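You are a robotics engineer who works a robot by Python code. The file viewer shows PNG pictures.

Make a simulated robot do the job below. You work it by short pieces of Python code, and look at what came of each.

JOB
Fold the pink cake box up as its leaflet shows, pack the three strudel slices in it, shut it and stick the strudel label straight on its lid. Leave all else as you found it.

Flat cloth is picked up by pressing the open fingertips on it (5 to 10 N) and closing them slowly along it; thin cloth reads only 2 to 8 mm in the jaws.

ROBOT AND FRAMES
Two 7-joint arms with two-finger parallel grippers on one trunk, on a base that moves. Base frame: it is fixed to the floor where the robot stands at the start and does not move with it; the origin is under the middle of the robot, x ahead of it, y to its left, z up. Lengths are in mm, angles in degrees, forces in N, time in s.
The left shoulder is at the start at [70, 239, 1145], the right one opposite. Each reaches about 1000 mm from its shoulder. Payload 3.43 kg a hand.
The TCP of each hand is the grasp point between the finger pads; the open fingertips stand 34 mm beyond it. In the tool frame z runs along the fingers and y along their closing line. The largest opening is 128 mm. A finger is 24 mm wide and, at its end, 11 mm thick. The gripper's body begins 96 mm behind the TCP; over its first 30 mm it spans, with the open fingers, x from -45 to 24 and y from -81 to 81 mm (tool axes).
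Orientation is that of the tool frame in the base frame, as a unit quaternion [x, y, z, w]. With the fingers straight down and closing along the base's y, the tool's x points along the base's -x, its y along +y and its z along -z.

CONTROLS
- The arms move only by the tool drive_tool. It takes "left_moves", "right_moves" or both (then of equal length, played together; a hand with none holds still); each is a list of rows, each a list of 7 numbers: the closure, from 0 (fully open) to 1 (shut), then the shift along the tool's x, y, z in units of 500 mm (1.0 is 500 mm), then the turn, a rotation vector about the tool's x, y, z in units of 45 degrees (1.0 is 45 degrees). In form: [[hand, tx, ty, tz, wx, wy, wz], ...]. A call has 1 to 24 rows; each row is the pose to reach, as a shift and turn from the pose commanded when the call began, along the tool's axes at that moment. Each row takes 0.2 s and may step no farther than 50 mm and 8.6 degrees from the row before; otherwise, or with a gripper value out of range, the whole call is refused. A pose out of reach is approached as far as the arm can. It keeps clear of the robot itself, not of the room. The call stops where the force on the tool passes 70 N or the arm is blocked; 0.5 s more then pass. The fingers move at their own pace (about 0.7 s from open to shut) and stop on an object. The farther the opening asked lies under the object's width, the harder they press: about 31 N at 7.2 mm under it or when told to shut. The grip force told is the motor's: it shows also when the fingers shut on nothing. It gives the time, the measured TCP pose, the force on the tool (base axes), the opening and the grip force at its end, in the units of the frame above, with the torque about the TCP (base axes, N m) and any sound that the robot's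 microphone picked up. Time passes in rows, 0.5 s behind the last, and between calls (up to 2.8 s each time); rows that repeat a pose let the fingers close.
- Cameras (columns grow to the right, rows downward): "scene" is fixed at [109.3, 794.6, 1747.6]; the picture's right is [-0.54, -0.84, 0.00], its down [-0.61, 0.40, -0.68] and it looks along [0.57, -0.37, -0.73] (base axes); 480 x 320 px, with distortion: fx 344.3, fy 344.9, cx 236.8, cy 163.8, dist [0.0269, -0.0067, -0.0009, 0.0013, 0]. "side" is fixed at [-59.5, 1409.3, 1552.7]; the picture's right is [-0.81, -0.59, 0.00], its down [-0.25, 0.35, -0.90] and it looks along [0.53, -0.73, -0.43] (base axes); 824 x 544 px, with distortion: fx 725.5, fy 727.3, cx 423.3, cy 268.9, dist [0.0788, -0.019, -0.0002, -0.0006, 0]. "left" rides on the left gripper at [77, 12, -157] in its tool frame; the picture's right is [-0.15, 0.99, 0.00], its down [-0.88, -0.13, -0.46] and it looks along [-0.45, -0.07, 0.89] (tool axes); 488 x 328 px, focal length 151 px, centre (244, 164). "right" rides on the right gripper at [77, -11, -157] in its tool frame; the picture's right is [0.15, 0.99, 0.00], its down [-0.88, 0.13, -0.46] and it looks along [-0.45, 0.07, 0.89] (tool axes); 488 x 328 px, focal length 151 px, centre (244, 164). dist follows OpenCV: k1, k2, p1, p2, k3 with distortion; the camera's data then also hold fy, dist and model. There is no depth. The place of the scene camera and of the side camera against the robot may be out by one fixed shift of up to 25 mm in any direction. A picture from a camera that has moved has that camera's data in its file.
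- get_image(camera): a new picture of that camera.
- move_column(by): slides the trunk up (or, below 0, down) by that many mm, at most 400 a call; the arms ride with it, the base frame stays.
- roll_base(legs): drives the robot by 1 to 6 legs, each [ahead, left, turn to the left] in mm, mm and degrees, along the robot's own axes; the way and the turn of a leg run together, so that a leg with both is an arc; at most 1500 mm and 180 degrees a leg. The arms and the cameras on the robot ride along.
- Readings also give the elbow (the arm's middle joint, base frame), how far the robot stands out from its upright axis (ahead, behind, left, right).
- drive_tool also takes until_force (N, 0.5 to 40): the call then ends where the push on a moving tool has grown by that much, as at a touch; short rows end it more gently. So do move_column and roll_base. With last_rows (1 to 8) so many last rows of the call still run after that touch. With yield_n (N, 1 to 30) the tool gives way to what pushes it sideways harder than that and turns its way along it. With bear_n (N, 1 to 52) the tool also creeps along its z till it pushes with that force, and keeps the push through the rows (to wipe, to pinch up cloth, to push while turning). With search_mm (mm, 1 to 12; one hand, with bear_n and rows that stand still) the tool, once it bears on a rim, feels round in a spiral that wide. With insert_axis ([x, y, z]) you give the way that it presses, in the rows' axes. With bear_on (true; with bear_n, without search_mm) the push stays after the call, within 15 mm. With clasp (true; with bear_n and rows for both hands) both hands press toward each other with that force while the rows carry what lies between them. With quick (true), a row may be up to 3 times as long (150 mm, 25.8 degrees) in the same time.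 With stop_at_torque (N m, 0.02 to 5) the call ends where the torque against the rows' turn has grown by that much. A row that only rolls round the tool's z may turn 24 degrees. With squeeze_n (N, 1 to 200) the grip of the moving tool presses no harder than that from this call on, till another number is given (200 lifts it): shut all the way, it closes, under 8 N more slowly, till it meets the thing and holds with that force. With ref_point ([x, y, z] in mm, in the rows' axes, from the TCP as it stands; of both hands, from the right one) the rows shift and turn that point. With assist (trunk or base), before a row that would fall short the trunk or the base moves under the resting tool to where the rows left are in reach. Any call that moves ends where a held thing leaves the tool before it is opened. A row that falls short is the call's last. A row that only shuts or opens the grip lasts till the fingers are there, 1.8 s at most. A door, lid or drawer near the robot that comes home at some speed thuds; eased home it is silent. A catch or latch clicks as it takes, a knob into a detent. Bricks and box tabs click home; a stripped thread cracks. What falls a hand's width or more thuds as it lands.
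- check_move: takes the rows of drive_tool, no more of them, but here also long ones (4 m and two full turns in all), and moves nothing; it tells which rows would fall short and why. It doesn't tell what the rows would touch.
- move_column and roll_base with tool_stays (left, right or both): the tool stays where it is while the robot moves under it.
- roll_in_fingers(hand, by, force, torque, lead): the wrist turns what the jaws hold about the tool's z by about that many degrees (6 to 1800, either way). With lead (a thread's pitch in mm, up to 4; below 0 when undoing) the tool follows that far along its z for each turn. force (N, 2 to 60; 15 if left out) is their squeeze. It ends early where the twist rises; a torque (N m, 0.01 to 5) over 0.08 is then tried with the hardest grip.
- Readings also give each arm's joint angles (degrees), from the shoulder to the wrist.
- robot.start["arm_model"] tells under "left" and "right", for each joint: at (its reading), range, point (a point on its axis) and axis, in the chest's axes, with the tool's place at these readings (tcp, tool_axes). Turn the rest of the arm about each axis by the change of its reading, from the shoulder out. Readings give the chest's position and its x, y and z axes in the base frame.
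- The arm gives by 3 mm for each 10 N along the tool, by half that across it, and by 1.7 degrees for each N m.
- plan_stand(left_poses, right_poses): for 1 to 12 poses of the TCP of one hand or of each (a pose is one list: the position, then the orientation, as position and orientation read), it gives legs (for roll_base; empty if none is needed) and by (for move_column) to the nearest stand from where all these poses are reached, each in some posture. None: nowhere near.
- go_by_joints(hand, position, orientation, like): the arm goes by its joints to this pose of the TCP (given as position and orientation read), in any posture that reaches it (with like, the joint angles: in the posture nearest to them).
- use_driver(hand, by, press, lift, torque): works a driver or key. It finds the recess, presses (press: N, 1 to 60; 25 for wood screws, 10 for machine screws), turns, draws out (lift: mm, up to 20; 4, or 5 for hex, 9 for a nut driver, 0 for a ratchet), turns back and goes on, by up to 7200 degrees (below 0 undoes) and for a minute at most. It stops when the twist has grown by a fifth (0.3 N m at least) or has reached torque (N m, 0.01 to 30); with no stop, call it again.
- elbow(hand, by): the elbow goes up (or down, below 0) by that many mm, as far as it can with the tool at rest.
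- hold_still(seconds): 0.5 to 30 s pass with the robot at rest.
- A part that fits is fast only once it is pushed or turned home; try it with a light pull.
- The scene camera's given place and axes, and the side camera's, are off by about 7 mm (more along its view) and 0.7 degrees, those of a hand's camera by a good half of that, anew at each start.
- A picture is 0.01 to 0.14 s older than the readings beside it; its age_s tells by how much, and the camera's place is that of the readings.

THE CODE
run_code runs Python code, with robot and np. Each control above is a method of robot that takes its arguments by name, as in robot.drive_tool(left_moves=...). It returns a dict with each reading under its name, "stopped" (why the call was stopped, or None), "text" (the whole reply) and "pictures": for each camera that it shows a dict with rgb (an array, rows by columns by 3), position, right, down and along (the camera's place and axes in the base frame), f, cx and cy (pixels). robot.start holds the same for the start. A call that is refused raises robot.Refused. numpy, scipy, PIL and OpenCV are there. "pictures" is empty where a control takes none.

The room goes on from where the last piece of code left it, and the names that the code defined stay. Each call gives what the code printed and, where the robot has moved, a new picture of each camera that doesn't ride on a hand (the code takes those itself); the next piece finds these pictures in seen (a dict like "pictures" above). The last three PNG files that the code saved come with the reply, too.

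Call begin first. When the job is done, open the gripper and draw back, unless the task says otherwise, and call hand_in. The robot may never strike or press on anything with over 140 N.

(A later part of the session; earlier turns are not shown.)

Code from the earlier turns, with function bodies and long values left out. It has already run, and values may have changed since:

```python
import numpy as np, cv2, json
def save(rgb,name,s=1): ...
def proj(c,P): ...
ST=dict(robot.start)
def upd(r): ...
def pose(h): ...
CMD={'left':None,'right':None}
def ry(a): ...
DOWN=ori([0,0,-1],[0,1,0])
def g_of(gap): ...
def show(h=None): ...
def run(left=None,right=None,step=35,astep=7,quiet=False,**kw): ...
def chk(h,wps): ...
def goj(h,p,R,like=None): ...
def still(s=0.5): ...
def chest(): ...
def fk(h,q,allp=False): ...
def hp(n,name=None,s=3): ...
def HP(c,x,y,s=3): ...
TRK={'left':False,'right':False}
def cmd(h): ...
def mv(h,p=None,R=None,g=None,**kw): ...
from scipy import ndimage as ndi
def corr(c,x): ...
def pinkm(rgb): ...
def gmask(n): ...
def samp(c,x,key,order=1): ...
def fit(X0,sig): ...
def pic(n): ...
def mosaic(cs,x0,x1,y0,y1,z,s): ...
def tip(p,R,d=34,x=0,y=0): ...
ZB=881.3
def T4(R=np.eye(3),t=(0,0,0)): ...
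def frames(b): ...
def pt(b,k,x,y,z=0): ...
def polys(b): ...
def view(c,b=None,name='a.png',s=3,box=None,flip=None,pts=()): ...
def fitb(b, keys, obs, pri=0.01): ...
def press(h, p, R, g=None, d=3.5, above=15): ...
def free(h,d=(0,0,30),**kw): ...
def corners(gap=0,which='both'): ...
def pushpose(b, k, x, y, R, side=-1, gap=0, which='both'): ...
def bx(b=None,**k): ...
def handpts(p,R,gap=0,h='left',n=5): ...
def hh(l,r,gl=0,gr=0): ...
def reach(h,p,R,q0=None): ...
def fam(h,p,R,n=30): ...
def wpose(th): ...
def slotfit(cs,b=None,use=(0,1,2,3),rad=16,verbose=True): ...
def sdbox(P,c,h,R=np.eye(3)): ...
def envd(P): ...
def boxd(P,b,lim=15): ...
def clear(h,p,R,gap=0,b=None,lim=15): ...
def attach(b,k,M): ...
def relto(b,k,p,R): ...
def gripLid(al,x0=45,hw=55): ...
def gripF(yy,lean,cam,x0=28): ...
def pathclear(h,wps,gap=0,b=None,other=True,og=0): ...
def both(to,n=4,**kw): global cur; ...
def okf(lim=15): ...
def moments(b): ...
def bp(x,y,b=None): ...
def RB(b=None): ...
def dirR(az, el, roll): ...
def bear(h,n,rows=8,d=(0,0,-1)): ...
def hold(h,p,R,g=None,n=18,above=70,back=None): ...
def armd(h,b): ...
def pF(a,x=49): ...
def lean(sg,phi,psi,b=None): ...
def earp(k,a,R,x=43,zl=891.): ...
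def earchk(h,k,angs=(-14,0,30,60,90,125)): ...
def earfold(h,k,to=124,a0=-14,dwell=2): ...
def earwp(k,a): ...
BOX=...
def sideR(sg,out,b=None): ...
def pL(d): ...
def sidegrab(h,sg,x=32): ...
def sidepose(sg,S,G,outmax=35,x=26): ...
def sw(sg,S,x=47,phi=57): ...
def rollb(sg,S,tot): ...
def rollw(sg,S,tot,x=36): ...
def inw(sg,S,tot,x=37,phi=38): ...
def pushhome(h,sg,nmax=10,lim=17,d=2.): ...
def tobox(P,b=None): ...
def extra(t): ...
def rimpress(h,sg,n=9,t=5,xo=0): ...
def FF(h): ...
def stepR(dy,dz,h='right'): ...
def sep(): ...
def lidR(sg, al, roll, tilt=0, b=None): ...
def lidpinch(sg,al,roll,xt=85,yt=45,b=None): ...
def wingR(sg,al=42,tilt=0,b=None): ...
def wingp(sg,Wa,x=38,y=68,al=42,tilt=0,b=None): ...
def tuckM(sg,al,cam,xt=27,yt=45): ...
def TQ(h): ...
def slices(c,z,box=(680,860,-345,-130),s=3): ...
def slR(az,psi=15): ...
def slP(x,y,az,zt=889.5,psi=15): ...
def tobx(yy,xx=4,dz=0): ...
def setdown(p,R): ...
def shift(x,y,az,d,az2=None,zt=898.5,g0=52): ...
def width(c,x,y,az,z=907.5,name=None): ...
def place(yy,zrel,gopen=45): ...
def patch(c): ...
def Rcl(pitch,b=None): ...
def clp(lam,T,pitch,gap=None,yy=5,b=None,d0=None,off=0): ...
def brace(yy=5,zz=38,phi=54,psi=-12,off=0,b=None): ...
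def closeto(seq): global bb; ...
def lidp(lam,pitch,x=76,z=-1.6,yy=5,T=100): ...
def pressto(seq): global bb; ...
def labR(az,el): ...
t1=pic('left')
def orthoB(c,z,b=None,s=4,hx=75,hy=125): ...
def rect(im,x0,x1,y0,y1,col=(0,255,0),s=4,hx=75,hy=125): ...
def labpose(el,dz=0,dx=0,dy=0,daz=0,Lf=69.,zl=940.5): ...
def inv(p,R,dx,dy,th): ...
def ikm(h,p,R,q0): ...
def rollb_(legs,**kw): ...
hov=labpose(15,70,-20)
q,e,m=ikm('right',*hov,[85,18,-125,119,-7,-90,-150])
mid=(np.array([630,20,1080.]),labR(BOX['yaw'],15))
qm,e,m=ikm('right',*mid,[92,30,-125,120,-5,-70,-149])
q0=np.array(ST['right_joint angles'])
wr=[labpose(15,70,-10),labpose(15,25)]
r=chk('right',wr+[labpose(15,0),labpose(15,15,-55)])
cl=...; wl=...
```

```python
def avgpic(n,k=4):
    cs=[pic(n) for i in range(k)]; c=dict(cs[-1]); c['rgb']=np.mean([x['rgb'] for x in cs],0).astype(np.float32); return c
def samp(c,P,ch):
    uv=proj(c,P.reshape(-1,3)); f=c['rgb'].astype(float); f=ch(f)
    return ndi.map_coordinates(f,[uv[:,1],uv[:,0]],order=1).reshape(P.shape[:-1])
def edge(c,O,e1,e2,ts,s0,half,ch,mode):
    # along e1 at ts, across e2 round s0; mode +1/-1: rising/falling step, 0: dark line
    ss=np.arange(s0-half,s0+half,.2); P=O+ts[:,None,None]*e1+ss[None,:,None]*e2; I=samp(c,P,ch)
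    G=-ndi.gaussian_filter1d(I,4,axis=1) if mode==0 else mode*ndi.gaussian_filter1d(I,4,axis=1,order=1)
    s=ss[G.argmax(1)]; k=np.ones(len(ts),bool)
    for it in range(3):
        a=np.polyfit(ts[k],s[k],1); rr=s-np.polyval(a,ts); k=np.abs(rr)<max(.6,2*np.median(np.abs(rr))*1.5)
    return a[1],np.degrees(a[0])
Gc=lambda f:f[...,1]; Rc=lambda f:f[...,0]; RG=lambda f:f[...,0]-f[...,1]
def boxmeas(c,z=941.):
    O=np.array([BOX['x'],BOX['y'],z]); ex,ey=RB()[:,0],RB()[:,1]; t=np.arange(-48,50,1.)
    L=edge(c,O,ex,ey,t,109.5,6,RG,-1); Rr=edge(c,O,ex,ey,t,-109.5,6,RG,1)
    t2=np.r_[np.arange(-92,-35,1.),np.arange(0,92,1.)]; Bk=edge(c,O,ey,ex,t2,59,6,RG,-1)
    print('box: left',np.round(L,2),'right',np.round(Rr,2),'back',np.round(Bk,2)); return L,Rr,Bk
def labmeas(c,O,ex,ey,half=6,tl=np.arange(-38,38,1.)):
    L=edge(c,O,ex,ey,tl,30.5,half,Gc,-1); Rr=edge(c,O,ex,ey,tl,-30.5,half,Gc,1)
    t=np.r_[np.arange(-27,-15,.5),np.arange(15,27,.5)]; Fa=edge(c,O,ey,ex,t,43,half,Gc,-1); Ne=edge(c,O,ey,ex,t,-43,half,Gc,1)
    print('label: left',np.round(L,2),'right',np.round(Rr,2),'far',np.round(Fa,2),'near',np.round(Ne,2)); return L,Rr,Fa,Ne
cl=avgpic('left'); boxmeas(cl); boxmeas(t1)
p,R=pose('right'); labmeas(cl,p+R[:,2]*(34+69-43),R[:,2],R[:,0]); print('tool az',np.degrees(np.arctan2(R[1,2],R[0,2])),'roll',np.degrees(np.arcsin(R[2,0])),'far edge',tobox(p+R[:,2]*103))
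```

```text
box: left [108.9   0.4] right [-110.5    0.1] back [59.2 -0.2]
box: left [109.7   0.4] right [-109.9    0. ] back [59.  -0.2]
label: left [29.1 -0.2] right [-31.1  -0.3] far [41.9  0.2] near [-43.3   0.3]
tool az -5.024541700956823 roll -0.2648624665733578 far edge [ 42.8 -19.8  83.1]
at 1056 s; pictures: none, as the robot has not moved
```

```python
def LP(dz,dx=0,dy=0,daz=0,el=12): return labpose(el,dz,-0.7+dx,0.5+dy,0.45+daz,Lf=67.9,zl=941.5)
TRK['right']=False
run(right=[LP(18)],step=4); TRK['right']=True; run(right=[LP(6)]*1,step=3); still(1)
def labstate(n=4):
    c=avgpic('left',n); p,R=pose('right'); O=p+R[:,2]*(34+67.9-42.6)
    L,Rr,Fa,Ne=labmeas(c,O,R[:,2],R[:,0]); bl,br,bk=boxmeas(c)
    cen=O+R[:,0]*(L[0]+Rr[0])/2; fe=tobox(cen+R[:,2]*Fa[0]); ce=tobox(cen)
    az=np.degrees(np.arctan2(R[1,2],R[0,2]))+(L[1]+Rr[1])/2-(BOX['yaw']+(bl[1]+br[1]-2*bk[1])/4)
    print('far edge from back edge',round(bk[0]-fe[0],1),'(want 17.3) height',round(fe[2]+ZB-941.5,1),'| centre y',round(ce[1]-(bl[0]+br[0])/2,1),'(want -18.8) | angle',round(az,2),'roll',round(np.degrees(np.arcsin(R[2,0])),2)); return c
cl=labstate(); cr=pic('right'); view(cr,None,'b.png',6,(150,110,370,280));
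```

```text
label: left [29.4 -0.4] right [-30.5  -0.4] far [42.2  0.4] near [-42.5   0.4]
box: left [109.    0.4] right [-110.5    0.1] back [59.2 -0.2]
far edge from back edge 17.2 (want 17.3) height 6.8 | centre y -17.9 (want -18.8) | angle -0.13 roll 0.09
at 1059 s; pictures: scene, side, b.png
```

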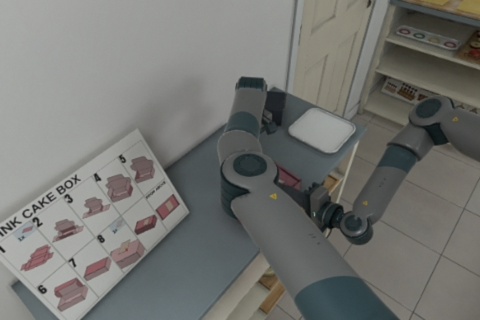

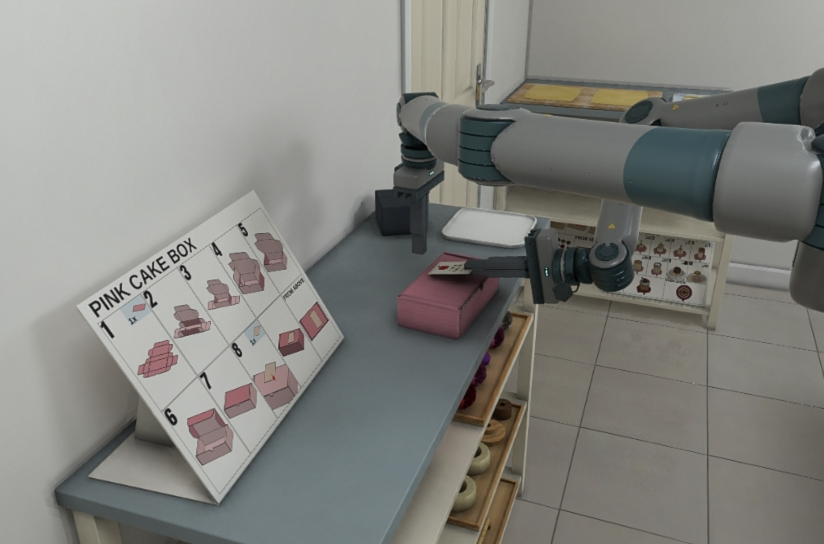

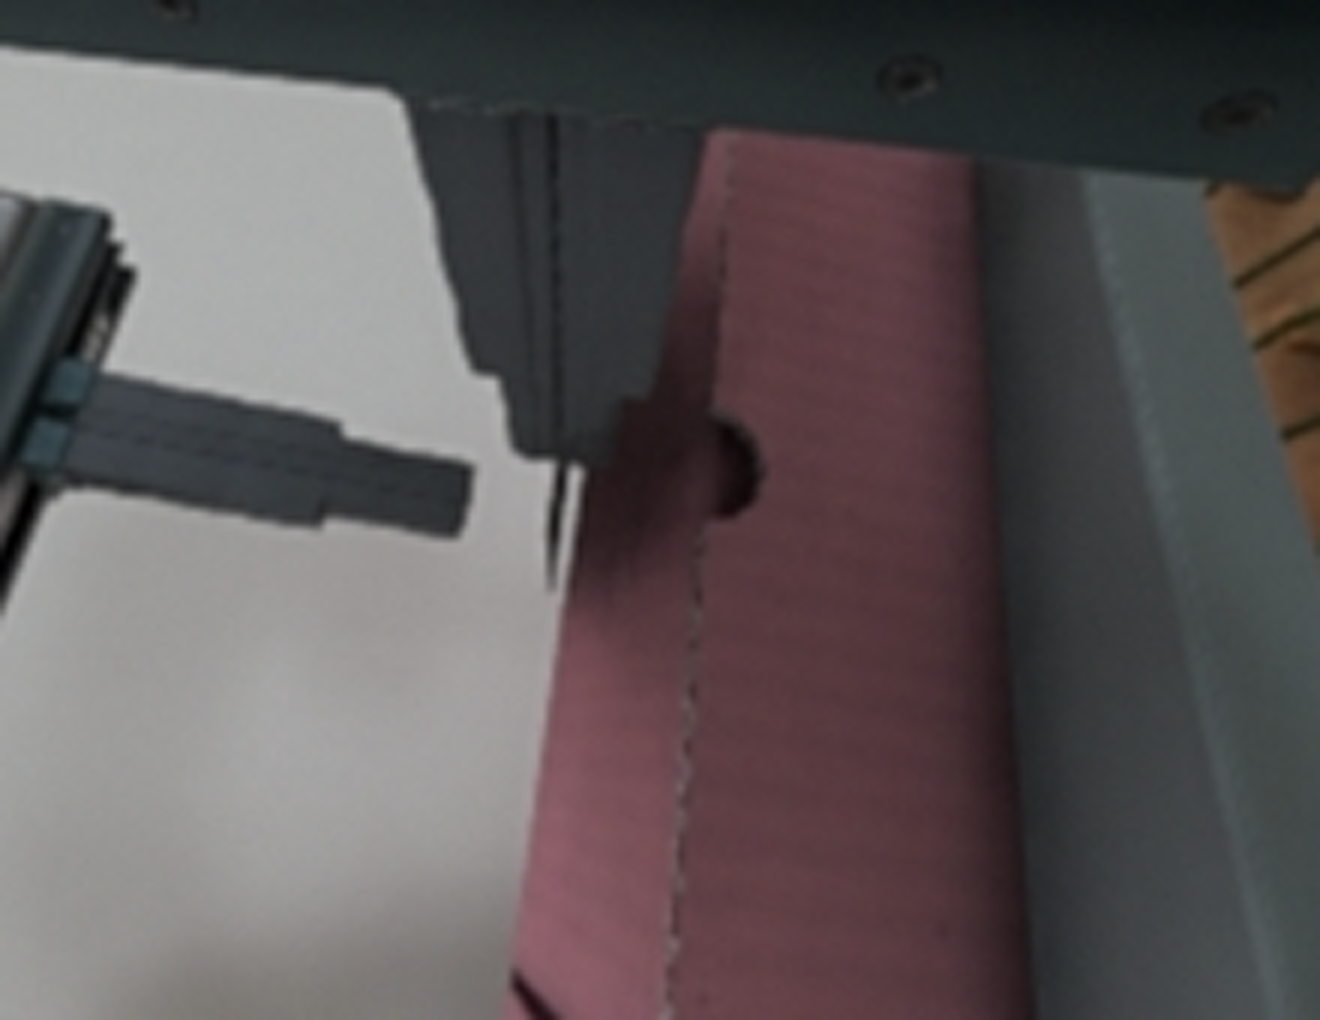

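```python
for dz in (3.5,1.5,0,-1,-2,-3):
    r=run(right=[LP(dz,0,-0.8)]*2,quiet=True); r2=still(.6); p,R=pose('right')
    print(dz,round(tobox(p+R[:,2]*101.9)[2]+ZB-941.5,1),FF('right'),TQ('right'),extra(r['text']),extra(r2['text']))
    if FF('right')[2]>0.9: break
cl=labstate(); cr=pic('right'); view(cr,None,'b.png',10,(200,150,300,250)); view(pic('side'),None,'c.png',10,(410,230,530,310));
```

```text
3.5 3.8 [ 0.5 -0.1 -0.2] [0. 0. 0.] [] []
1.5 1.1 [ 0.2 -0.3 -0.5] [0. 0. 0.] [] []
0 -0.5 [ 0.4 -0.  -0.2] [-0.  0.  0.] [] []
-1 -0.3 [0.1 0.4 1.6] [-0.1 -0.1  0. ] [] []
label: left [30.  -0.3] right [-30.2  -0.4] far [40.9  0.3] near [-44.1   0.3]
box: left [108.9   0.3] right [-110.5    0.1] back [59.2 -0.2]
far edge from back edge 17.3 (want 17.3) height 0.1 | centre y -18.8 (want -18.8) | angle -0.06 roll 0.05
at 1064 s; pictures: scene, side, b.png, c.png
```

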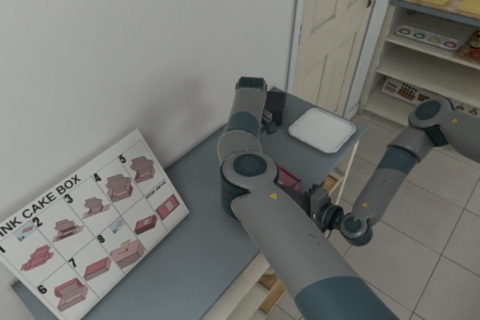

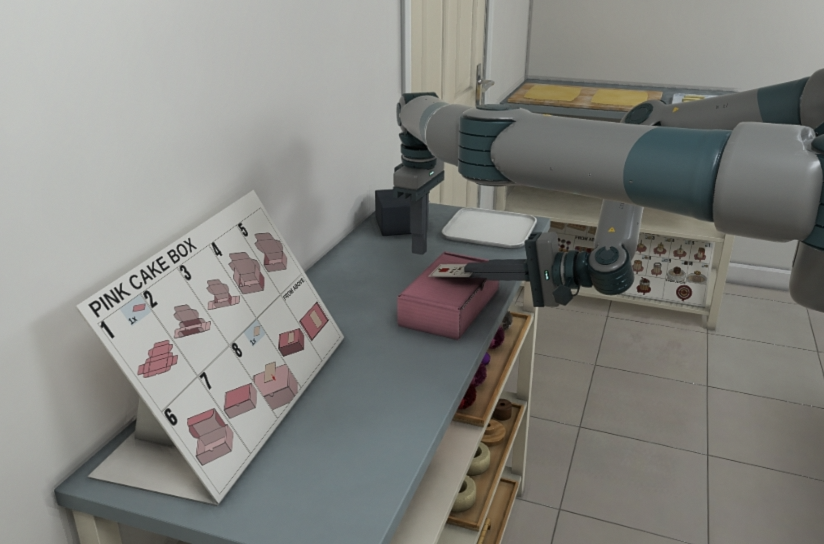

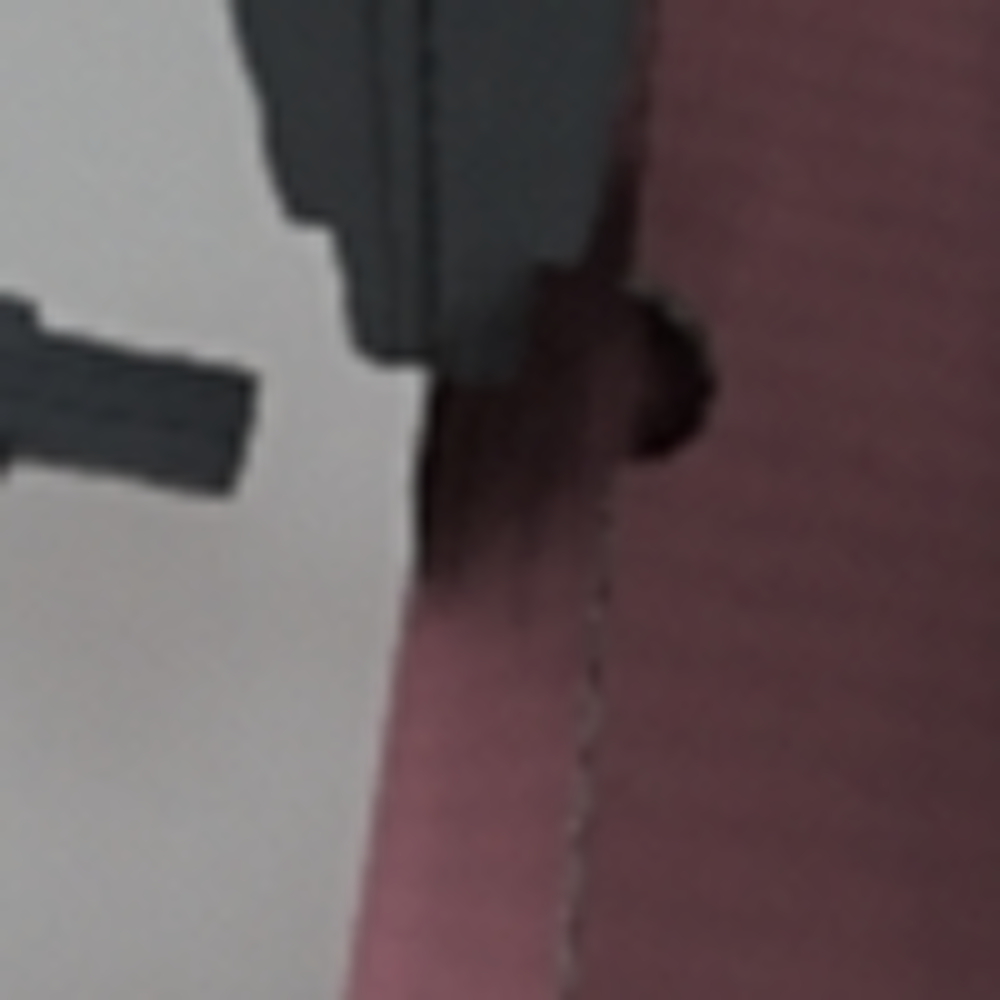

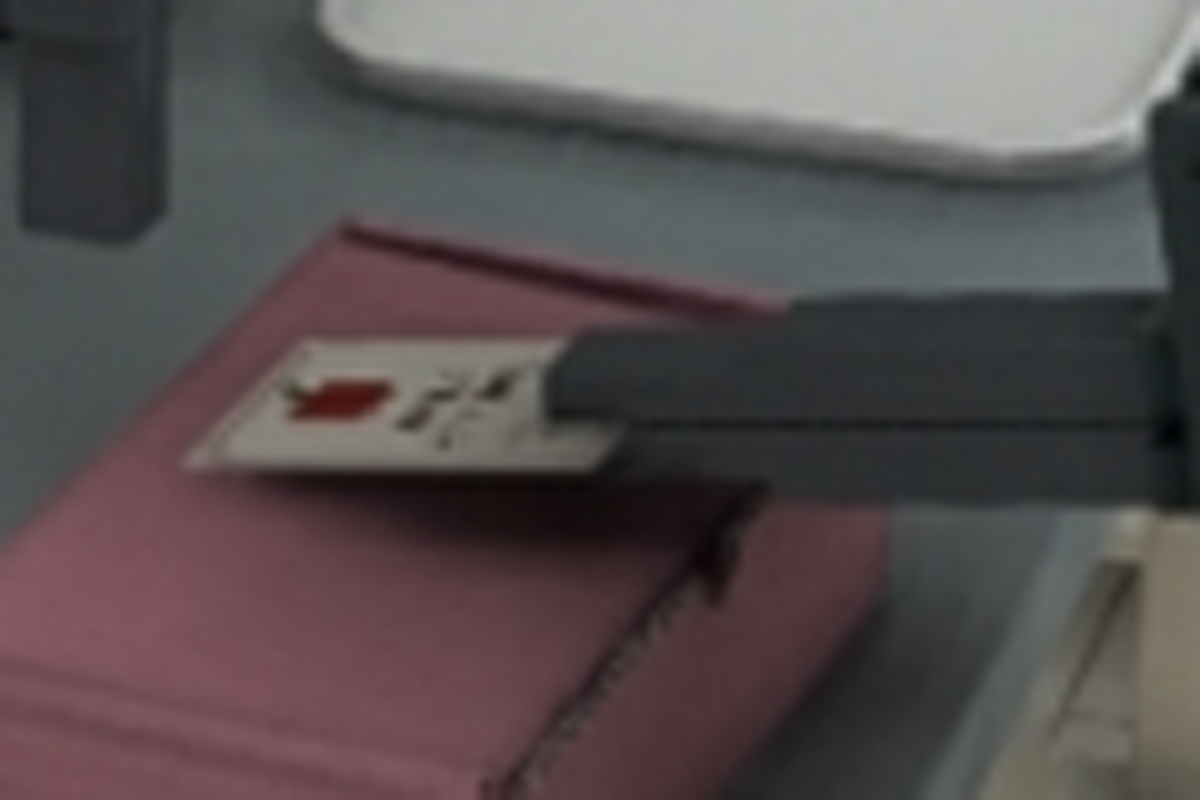

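```python
TRK['left']=False; c=bp(43.0,-19.3); Rp=RB()@DOWN; pp=np.array([c[0],c[1],978.])
run(left=[(pp+[0,0,25],Rp),(pp+[0,0,7],Rp)],step=8); still(.7); print(tobox(pose('left')[0]))
r=mv('left',pp+[0,0,-3],Rp,step=1,until_force=1.5,quiet=True); print(tobox(pose('left')[0]),FF('left'),FF('right'),extra(r['text']))
r=bear('left',4,8); print(tobox(pose('left')[0])); show('right')
cl=pic('left'); view(cl,None,'a.png',6,(130,130,350,300)); view(pic('side'),None,'c.png',10,(410,230,530,310));
```

```text
[ 43.2 -18.7 104.8]
[ 41.5 -18.3  97.5] [-0.8 -0.5  1.3] [0.1 0.1 0.7] ["stopped in row 10 (left hand): the force on the tool changed by as much as was asked; the commanded pose now lies on the row's line, as far along as the tool got"]
left p [753.2 147.5 977.6] z [0.0, 0.0, -1.0] y [0.09, 1.0, 0.0] F [1.4 0.7 4.3] gap 0.0 gf 8.1
[ 41.5 -18.8  96.3]
right p [655.5 154.7 961.6] z [0.98, -0.08, -0.21] y [0.2, -0.02, 0.98] F [-0.8  0.5 -0.6] gap 0.0 gf 22.7
at 1071 s; pictures: scene, side, a.png, c.png
```

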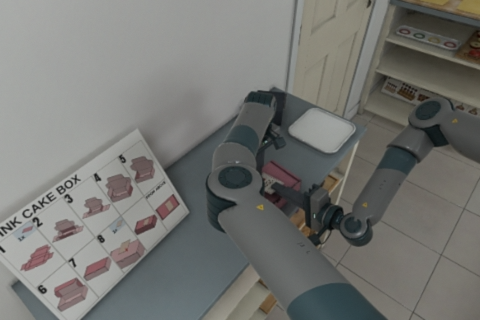

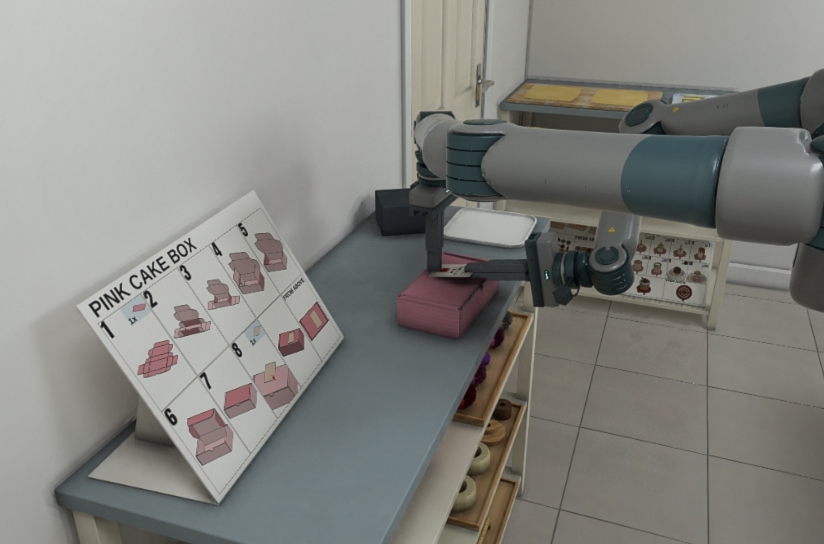

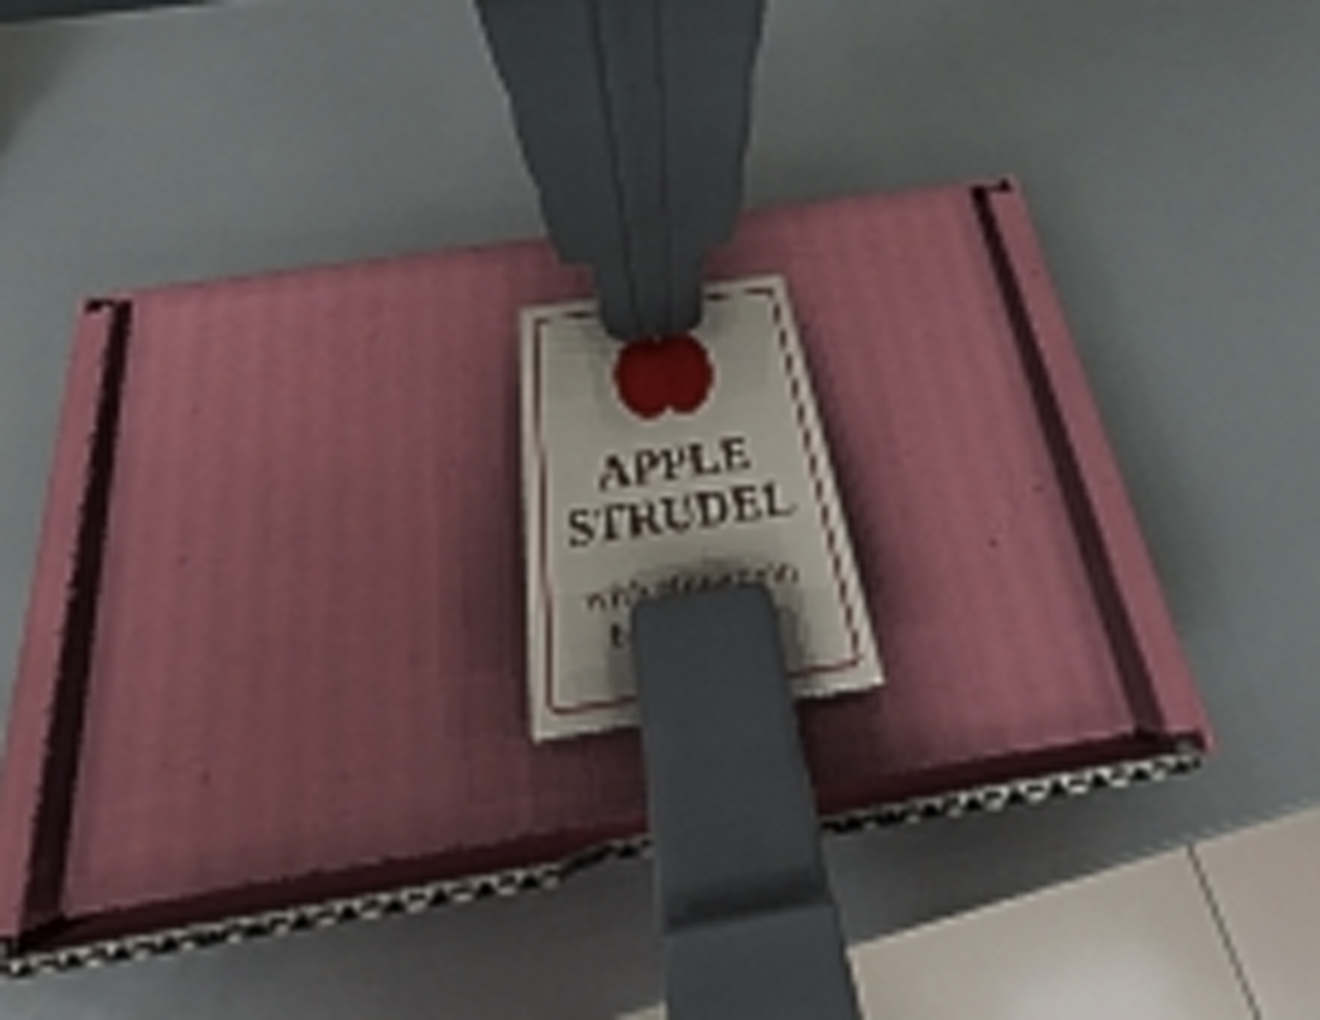

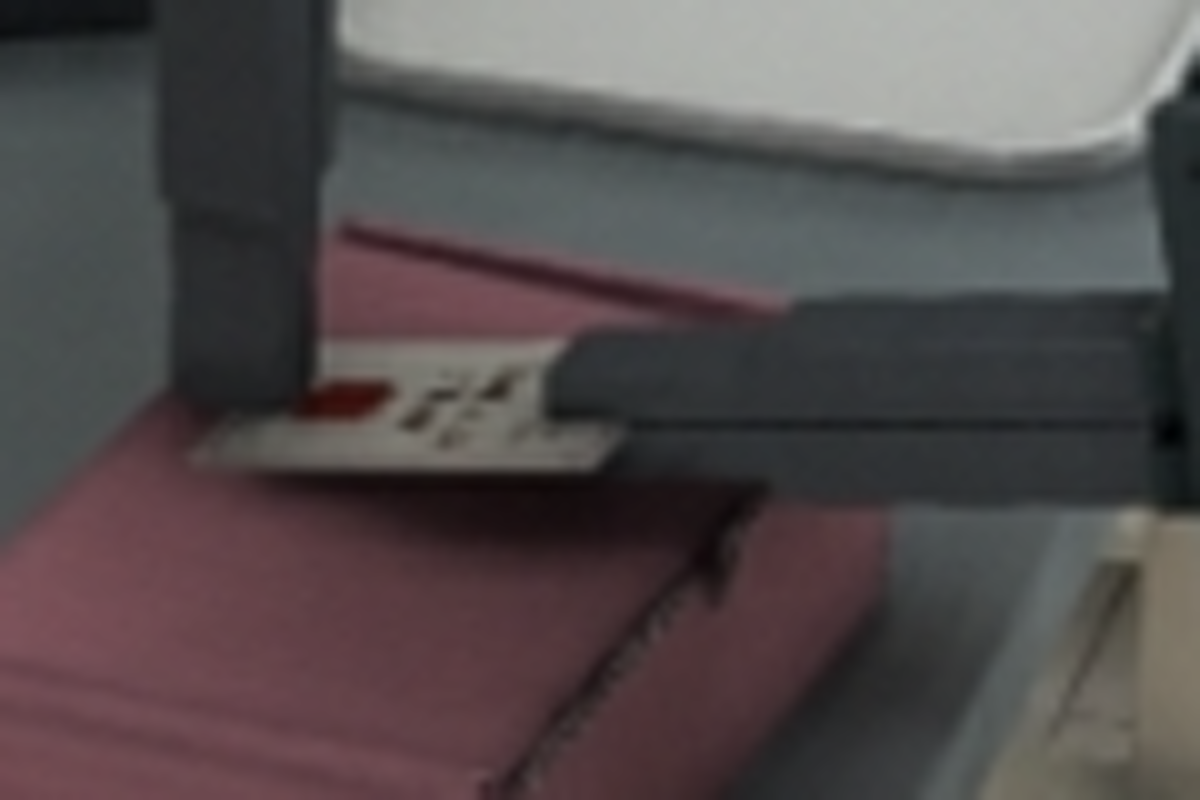

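```python
p,R=cmd('right'); ex=RB()[:,0]
r=run(right=[(p+[0,0,1.5],R,g_of(6.5))]*4,quiet=True); still(.5); show(); print(extra(r['text']))
a=view(pic('side'),None,None,6,(410,230,530,310))
for d in (5,10,15,20,28):
    r=run(right=[(p+[0,0,1.5]-ex*d+[0,0,0.08*d],R)],step=1.5,quiet=True); print(d,FF('right'),FF('left'),round(pose('left')[0][2],1),extra(r['text']))
    if np.linalg.norm(FF('right'))>5: break
still(1); show()
cl=pic('left'); view(cl,None,'a.png',6,(130,130,350,300)); save(np.hstack([a,view(pic('side'),None,None,6,(410,230,530,310))]),'c.png')
```

```text
left p [755.1 148.1 977.9] z [-0.0, 0.0, -1.0] y [0.09, 1.0, 0.0] F [-1.7  0.4  4.8] gap 0.0 gf 8.4
right p [653.9 155.3 962.7] z [0.98, -0.08, -0.21] y [0.21, -0.02, 0.98] F [-0.  -0.8  0.1] gap 12.9 gf 0.1
[]
5 [-0.5 -0.   0.2] [0.2 1.1 4.8] 978.1 []
10 [-0.4 -0.4 -0.8] [ 0.5 -0.1  3.3] 978.1 []
15 [-0.2 -0.   0.2] [ 0.2 -0.9  3.4] 978.0 []
20 [ 0.1 -0.2 -1.1] [0.5 0.6 3.6] 976.0 []
28 [-0.4  0.1  0. ] [ 0.2 -0.5  4.5] 976.0 []
left p [754.3 147.6 976. ] z [0.0, -0.0, -1.0] y [0.09, 1.0, -0.0] F [0.8 0.3 4.4] gap 0.0 gf 8.1
right p [627.5 156.9 965.1] z [0.98, -0.08, -0.21] y [0.21, -0.02, 0.98] F [-0.2 -0.9  0.8] gap 7.3 gf 0.1
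at 1081 s; pictures: scene, side, a.png, c.png
```

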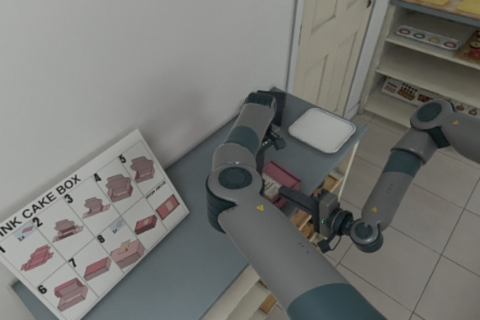

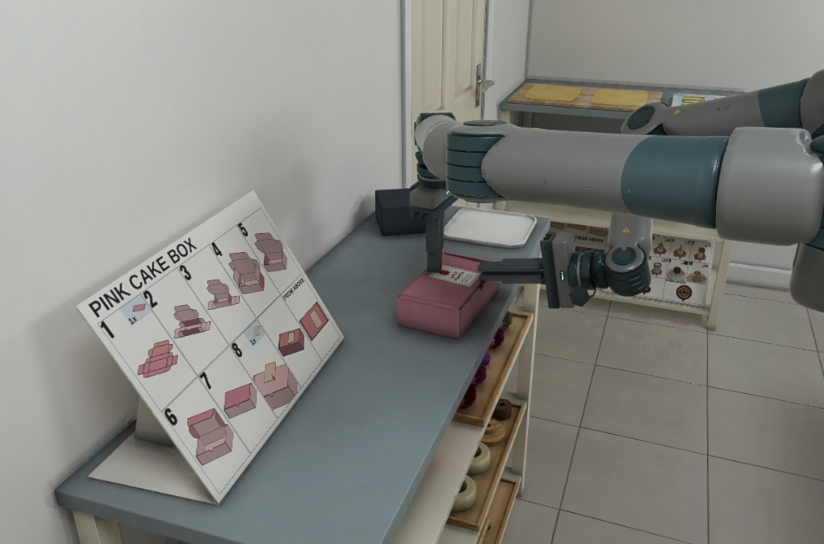

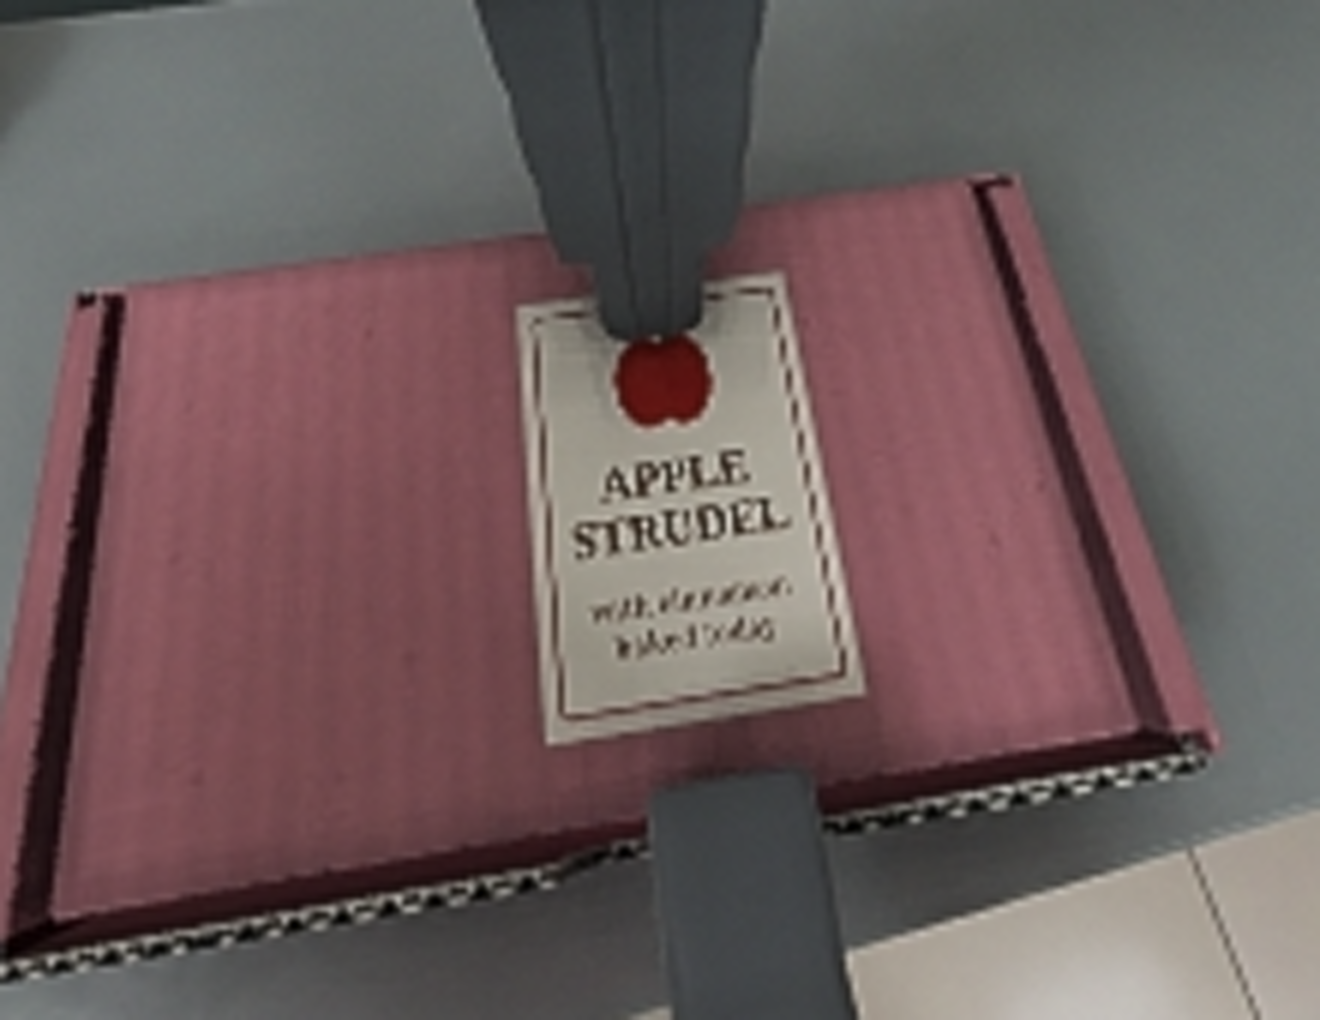

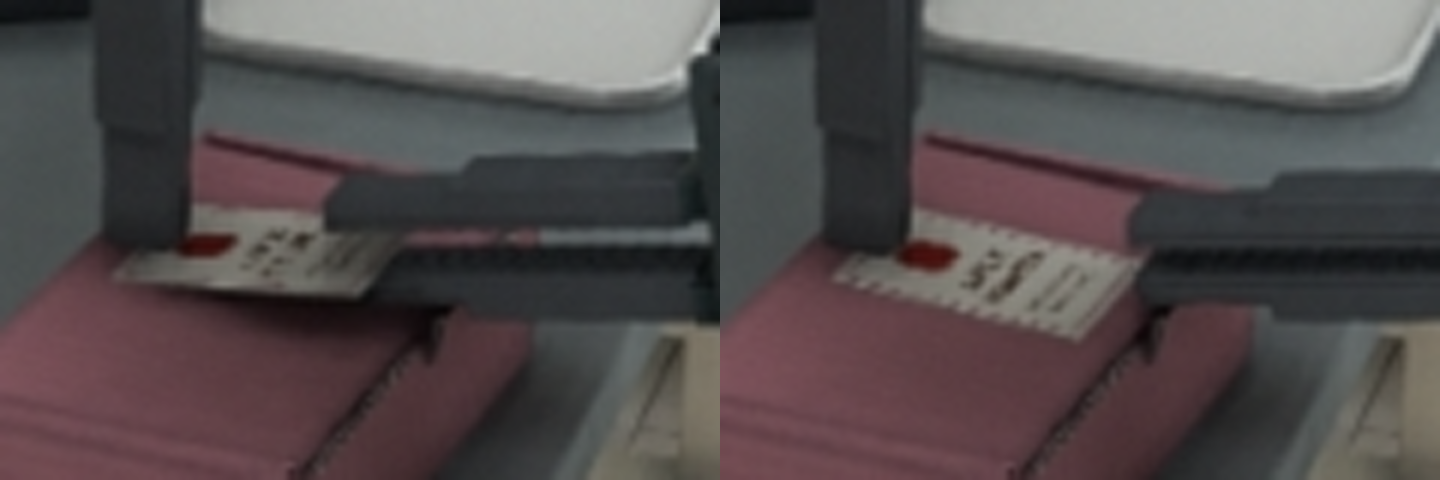

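```python
TRK['right']=False; p,R=pose('right')
wr=[(p-ex*20+[0,0,30],R),(np.array([620,0,1080.]),R)]; chk('right',wr); pathclear('right',wr,8,BOX); run(right=wr[:1],step=10); run(right=wr[1:],step=25)
r=bear('left',7,8); still(1)
TRK['left']=False; q=pose('left')[0]; mv('left',q+[0,0,8],Rp,step=2)
c=bp(75,-18.8); run(left=[(q+[0,0,25],Rp),(np.array([c[0],c[1],1005.]),Rp)],step=12); still(.7)
def labfinal():
    c=avgpic('left'); ex,ey=RB()[:,0],RB()[:,1]; e1=ex*np.cos(np.radians(2.4))+np.array([0,0,np.sin(np.radians(2.4))])
    O=np.r_[bp(-0.8,-19.3),940.0]; L,Rr,Fa,Ne=labmeas(c,O,e1,ey); bl,br,bk=boxmeas(c)
    print('centre from back edge',round(bk[0]-(-0.8+(Fa[0]+Ne[0])/2),1),'right of centre',round(19.3-(L[0]+Rr[0])/2+(bl[0]+br[0])/2,1),'angle',round((L[1]+Rr[1]-Fa[1]-Ne[1])/4-(bl[1]+br[1]-2*bk[1])/4,2)); return c
cl=labfinal(); save(np.clip(orthoB(cl,940.5),0,255),'a.png')
```

```text
every row is in reach
env {} box {'F': 12.0, 'LID': 12.6, 'T': 12.6} hands 74
left p [754.2 147.5 976. ] z [0.0, -0.0, -1.0] y [0.09, 1.0, -0.0] F [0.2 1.2 6.3] gap 0.0 gf 8.1
short left 5.0
label: left [29.6 -0.1] right [-29.9  -0.1] far [42.4  0.1] near [-41.8   0.1]
box: left [108.    0.3] right [-109.7    0. ] back [59.4 -0.1]
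centre from back edge 59.8 right of centre 18.6 angle -0.27
at 1090 s; pictures: scene, side, a.png
```

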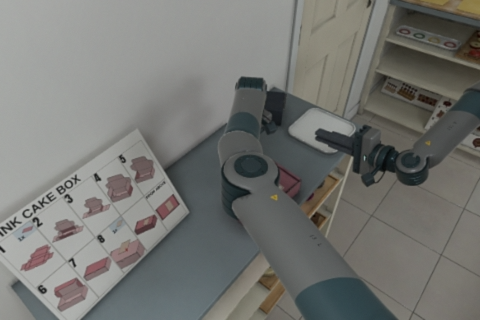

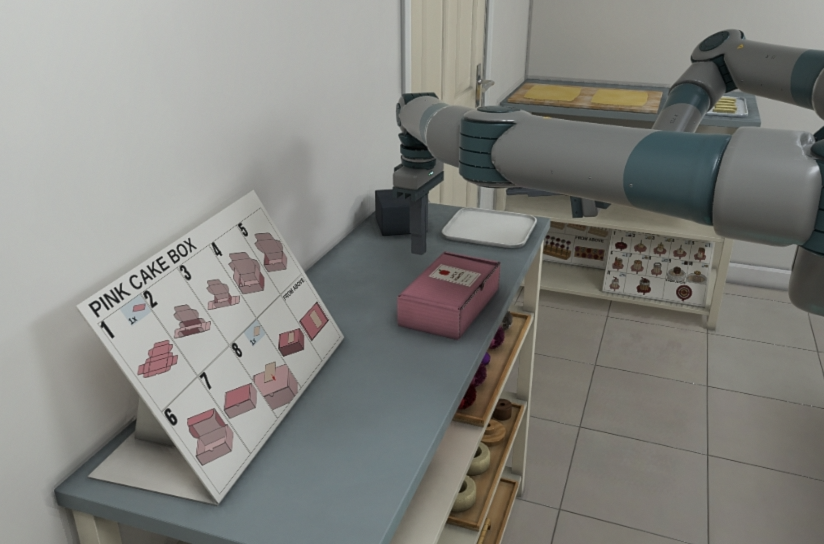

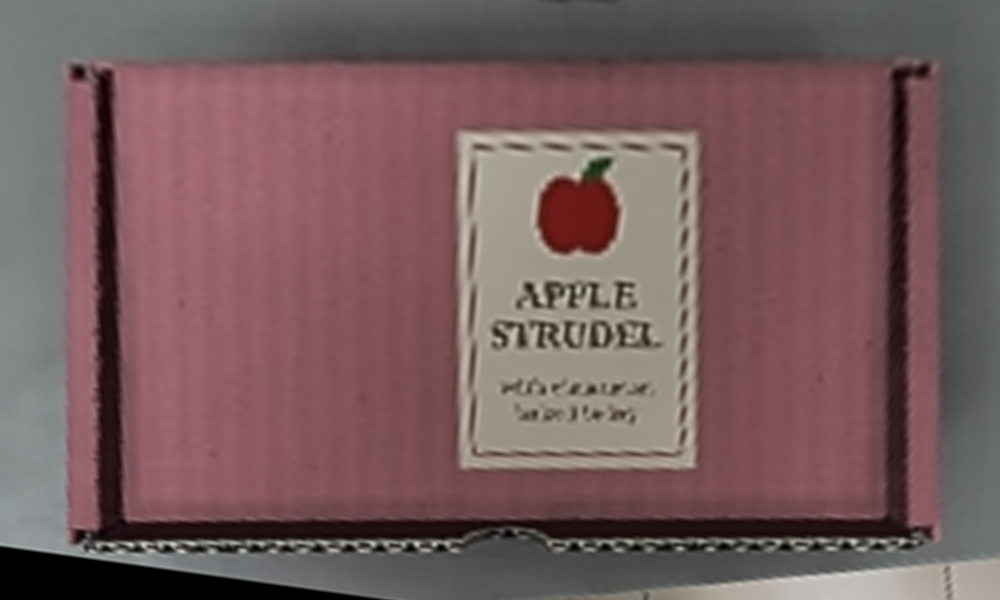

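```python
Rq=RB()@ry(-2.4)@DOWN
def dab(x,y,n=8):
    TRK['left']=False; c=bp(x,y); z=940.0+(x+0.8)*0.042+0.3; p=tip([c[0],c[1],z],Rq)
    run(left=[(p+[0,0,14],Rq),(p+[0,0,5],Rq)],step=12,quiet=True)
    r=mv('left',p+[0,0,-5],Rq,step=1.2,until_force=2.5,quiet=True); z1=pose('left')[0][2]-p[2]
    r=upd(robot.drive_tool(left_moves=[[1.0,0,0,0,0,0,0]]*12,bear_n=n)); CMD['left']=None
    print((x,y),'touch',round(z1,1),'pressed',round(pose('left')[0][2]-p[2],1),FF('left'),extra(r['text']))
    q=pose('left')[0]; run(left=[(q+[0,0,5],Rq)],step=2.5,quiet=True); run(left=[(q+[0,0,14],Rq)],step=5,quiet=True)
for x,y in [(-0.8,-19.3),(26,-4),(26,-34.6),(-27.5,-34.6),(-27.5,-4)]: dab(x,y)
c=bp(75,-18.8); run(left=[(pose('left')[0]+[0,0,15],Rp),(np.array([c[0],c[1],1005.]),Rp)],step=15,quiet=True); still(.7)
cl=labfinal(); save(np.clip(orthoB(cl,940.5),0,255),'a.png'); view(pic('side'),None,'c.png',8,(385,220,525,345));
```

```text
(-0.8, -19.3) touch -0.3 pressed -0.7 [-2.8  2.3  7.3] []
(26, -4) touch -0.5 pressed -0.9 [0.3 1.1 8.3] []
(26, -34.6) touch -1.6 pressed -1.9 [-1.4  1.   7.1] []
(-27.5, -34.6) touch 0.1 pressed -0.3 [-2.4  0.3  8.2] []
(-27.5, -4) touch -0.9 pressed -1.3 [-1.5  0.1  8.5] []
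label: left [30.6  0.1] right [-29.5  -0. ] far [43.8 -0.1] near [-41.   -0.1]
box: left [109.7   0.5] right [-109.5    0.1] back [60.8 -0.3]
centre from back edge 60.2 right of centre 18.9 angle -0.21
at 1134 s; pictures: scene, side, a.png, c.png
```

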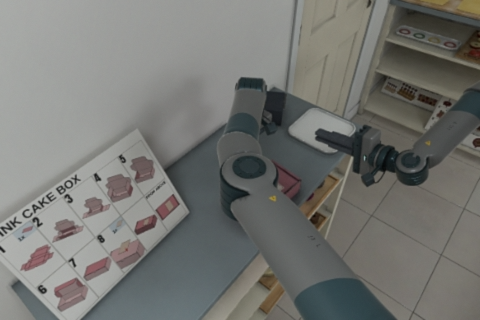

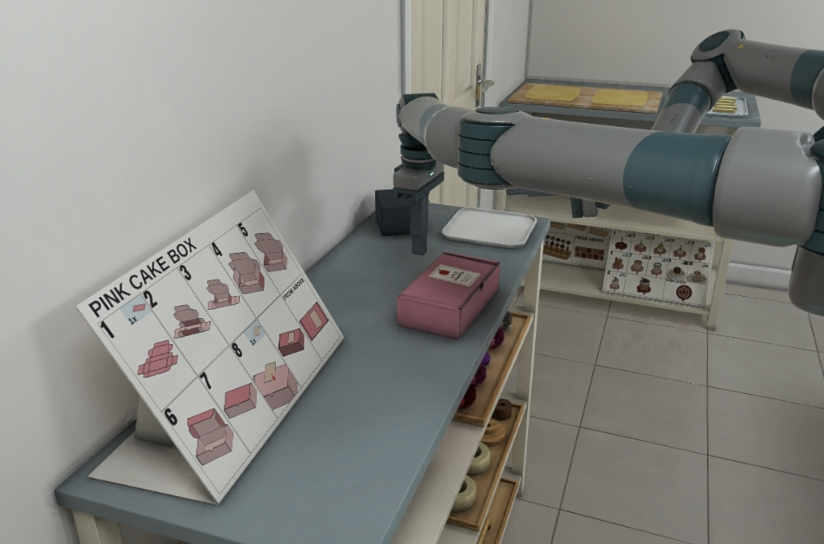

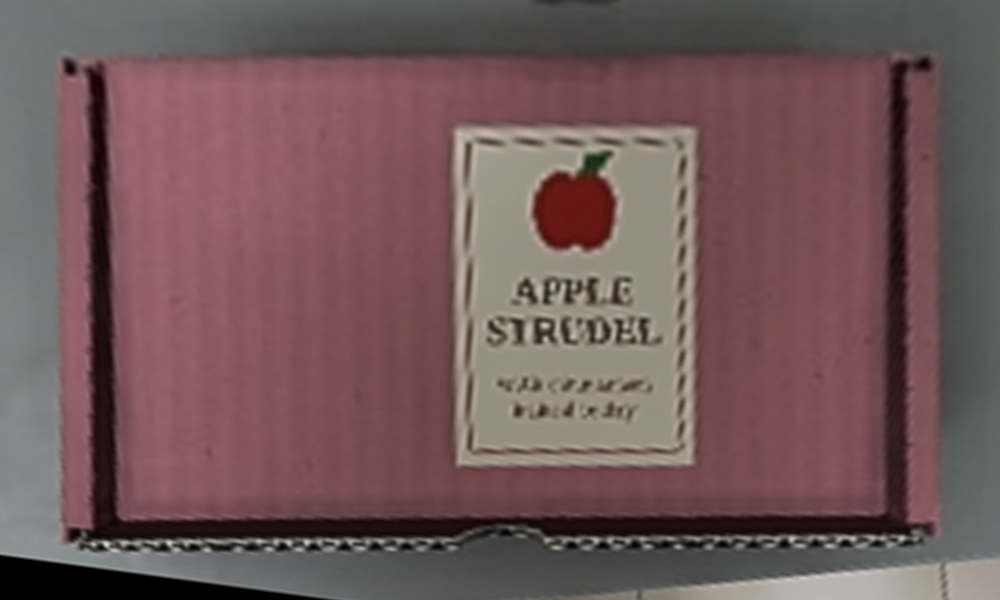

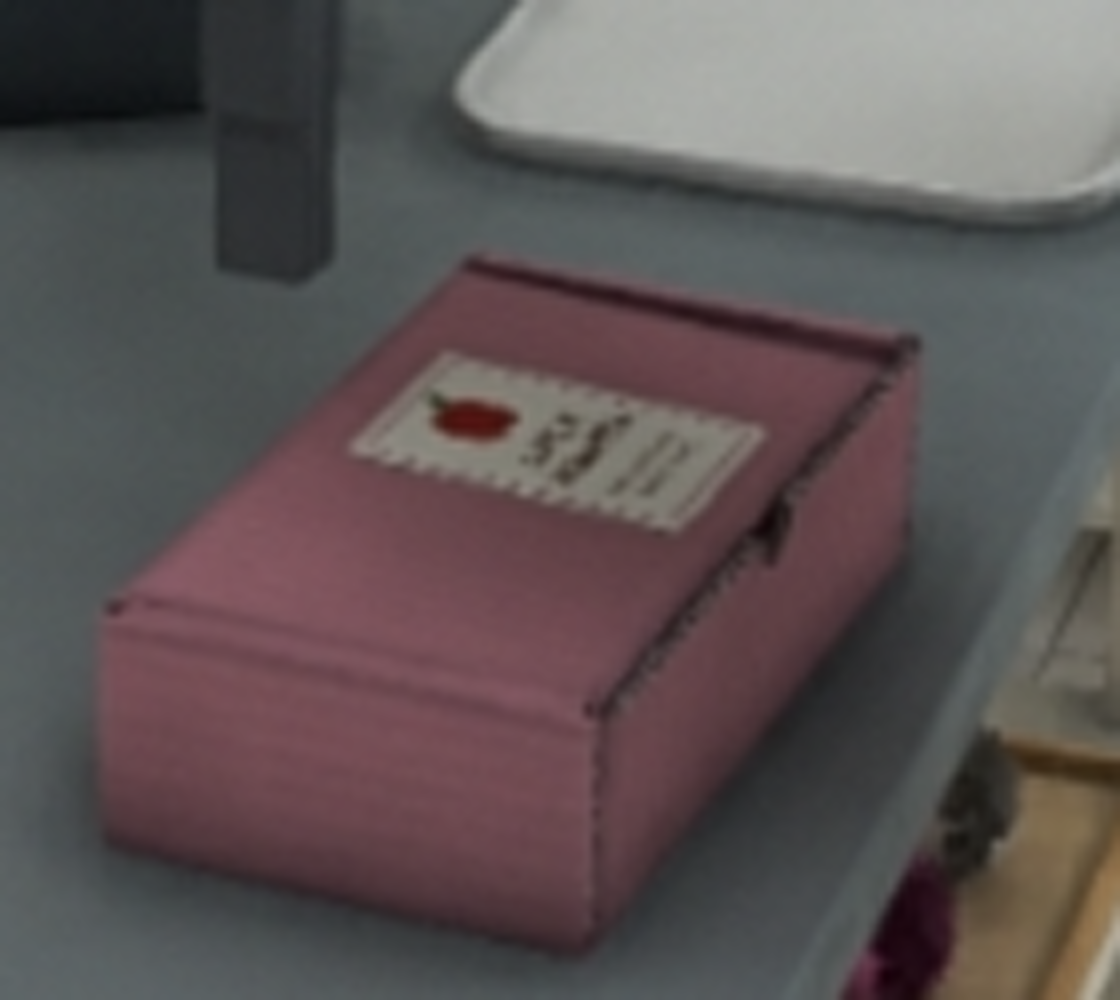

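```python
for h in ['left','right']:
    print(h, pose(h))
print(TRK)
try: print(BOX)
except Exception as e: print(e)
```

```text
left (array([ 785.8,  143.2, 1005.9]), array([[-1. ,  0.1, -0. ],
       [ 0.1,  1. ,  0. ],
       [ 0. ,  0. , -1. ]]))
right (array([ 619.3,   -0.5, 1082.2]), array([[ 0.1,  0.2,  1. ],
       [ 1. , -0. , -0.1],
       [ 0. ,  1. , -0.2]]))
{'left': False, 'right': False}
{'x': 713.4, 'y': 169.8, 'yaw': -4.9, 'z': 881.3, 'F': 87.3, 'B': 88.9, 'FL': 92.0, 'FR': 90.0, 'BL': 86.0, 'BR': 91.0, 'SL': 90.0, 'SR': 90.0, 'RL': 90.0, 'RR': 90.0, 'IL': 90.0, 'IR': 90.0, 'LID': 91.0, 'WL': 89.0, 'WR': 88.0, 'T': 89.0, 'tilt': 0.0}
at 1134 s; pictures: none, as the robot has not moved
```

```python
pl,Rl=pose('left'); pr,Rr=pose('right')
w=[(pl+np.array([0,0,60]),Rl,1.0),(np.array([740,260,1120.]),Rl,1.0)]
try:
    print(chk('left',w))
except Exception as e: print('chk',e)
try:
    print(pathclear('left',w,128,BOX))
except Exception as e: print('pc',e)
```

```text
every row is in reach
{'stopped': None, 'text': 'every row is in reach', 'every row is in reach': '', 'pictures': {}}
env {} box {} hands 121
None
at 1134 s; pictures: scene, side
```

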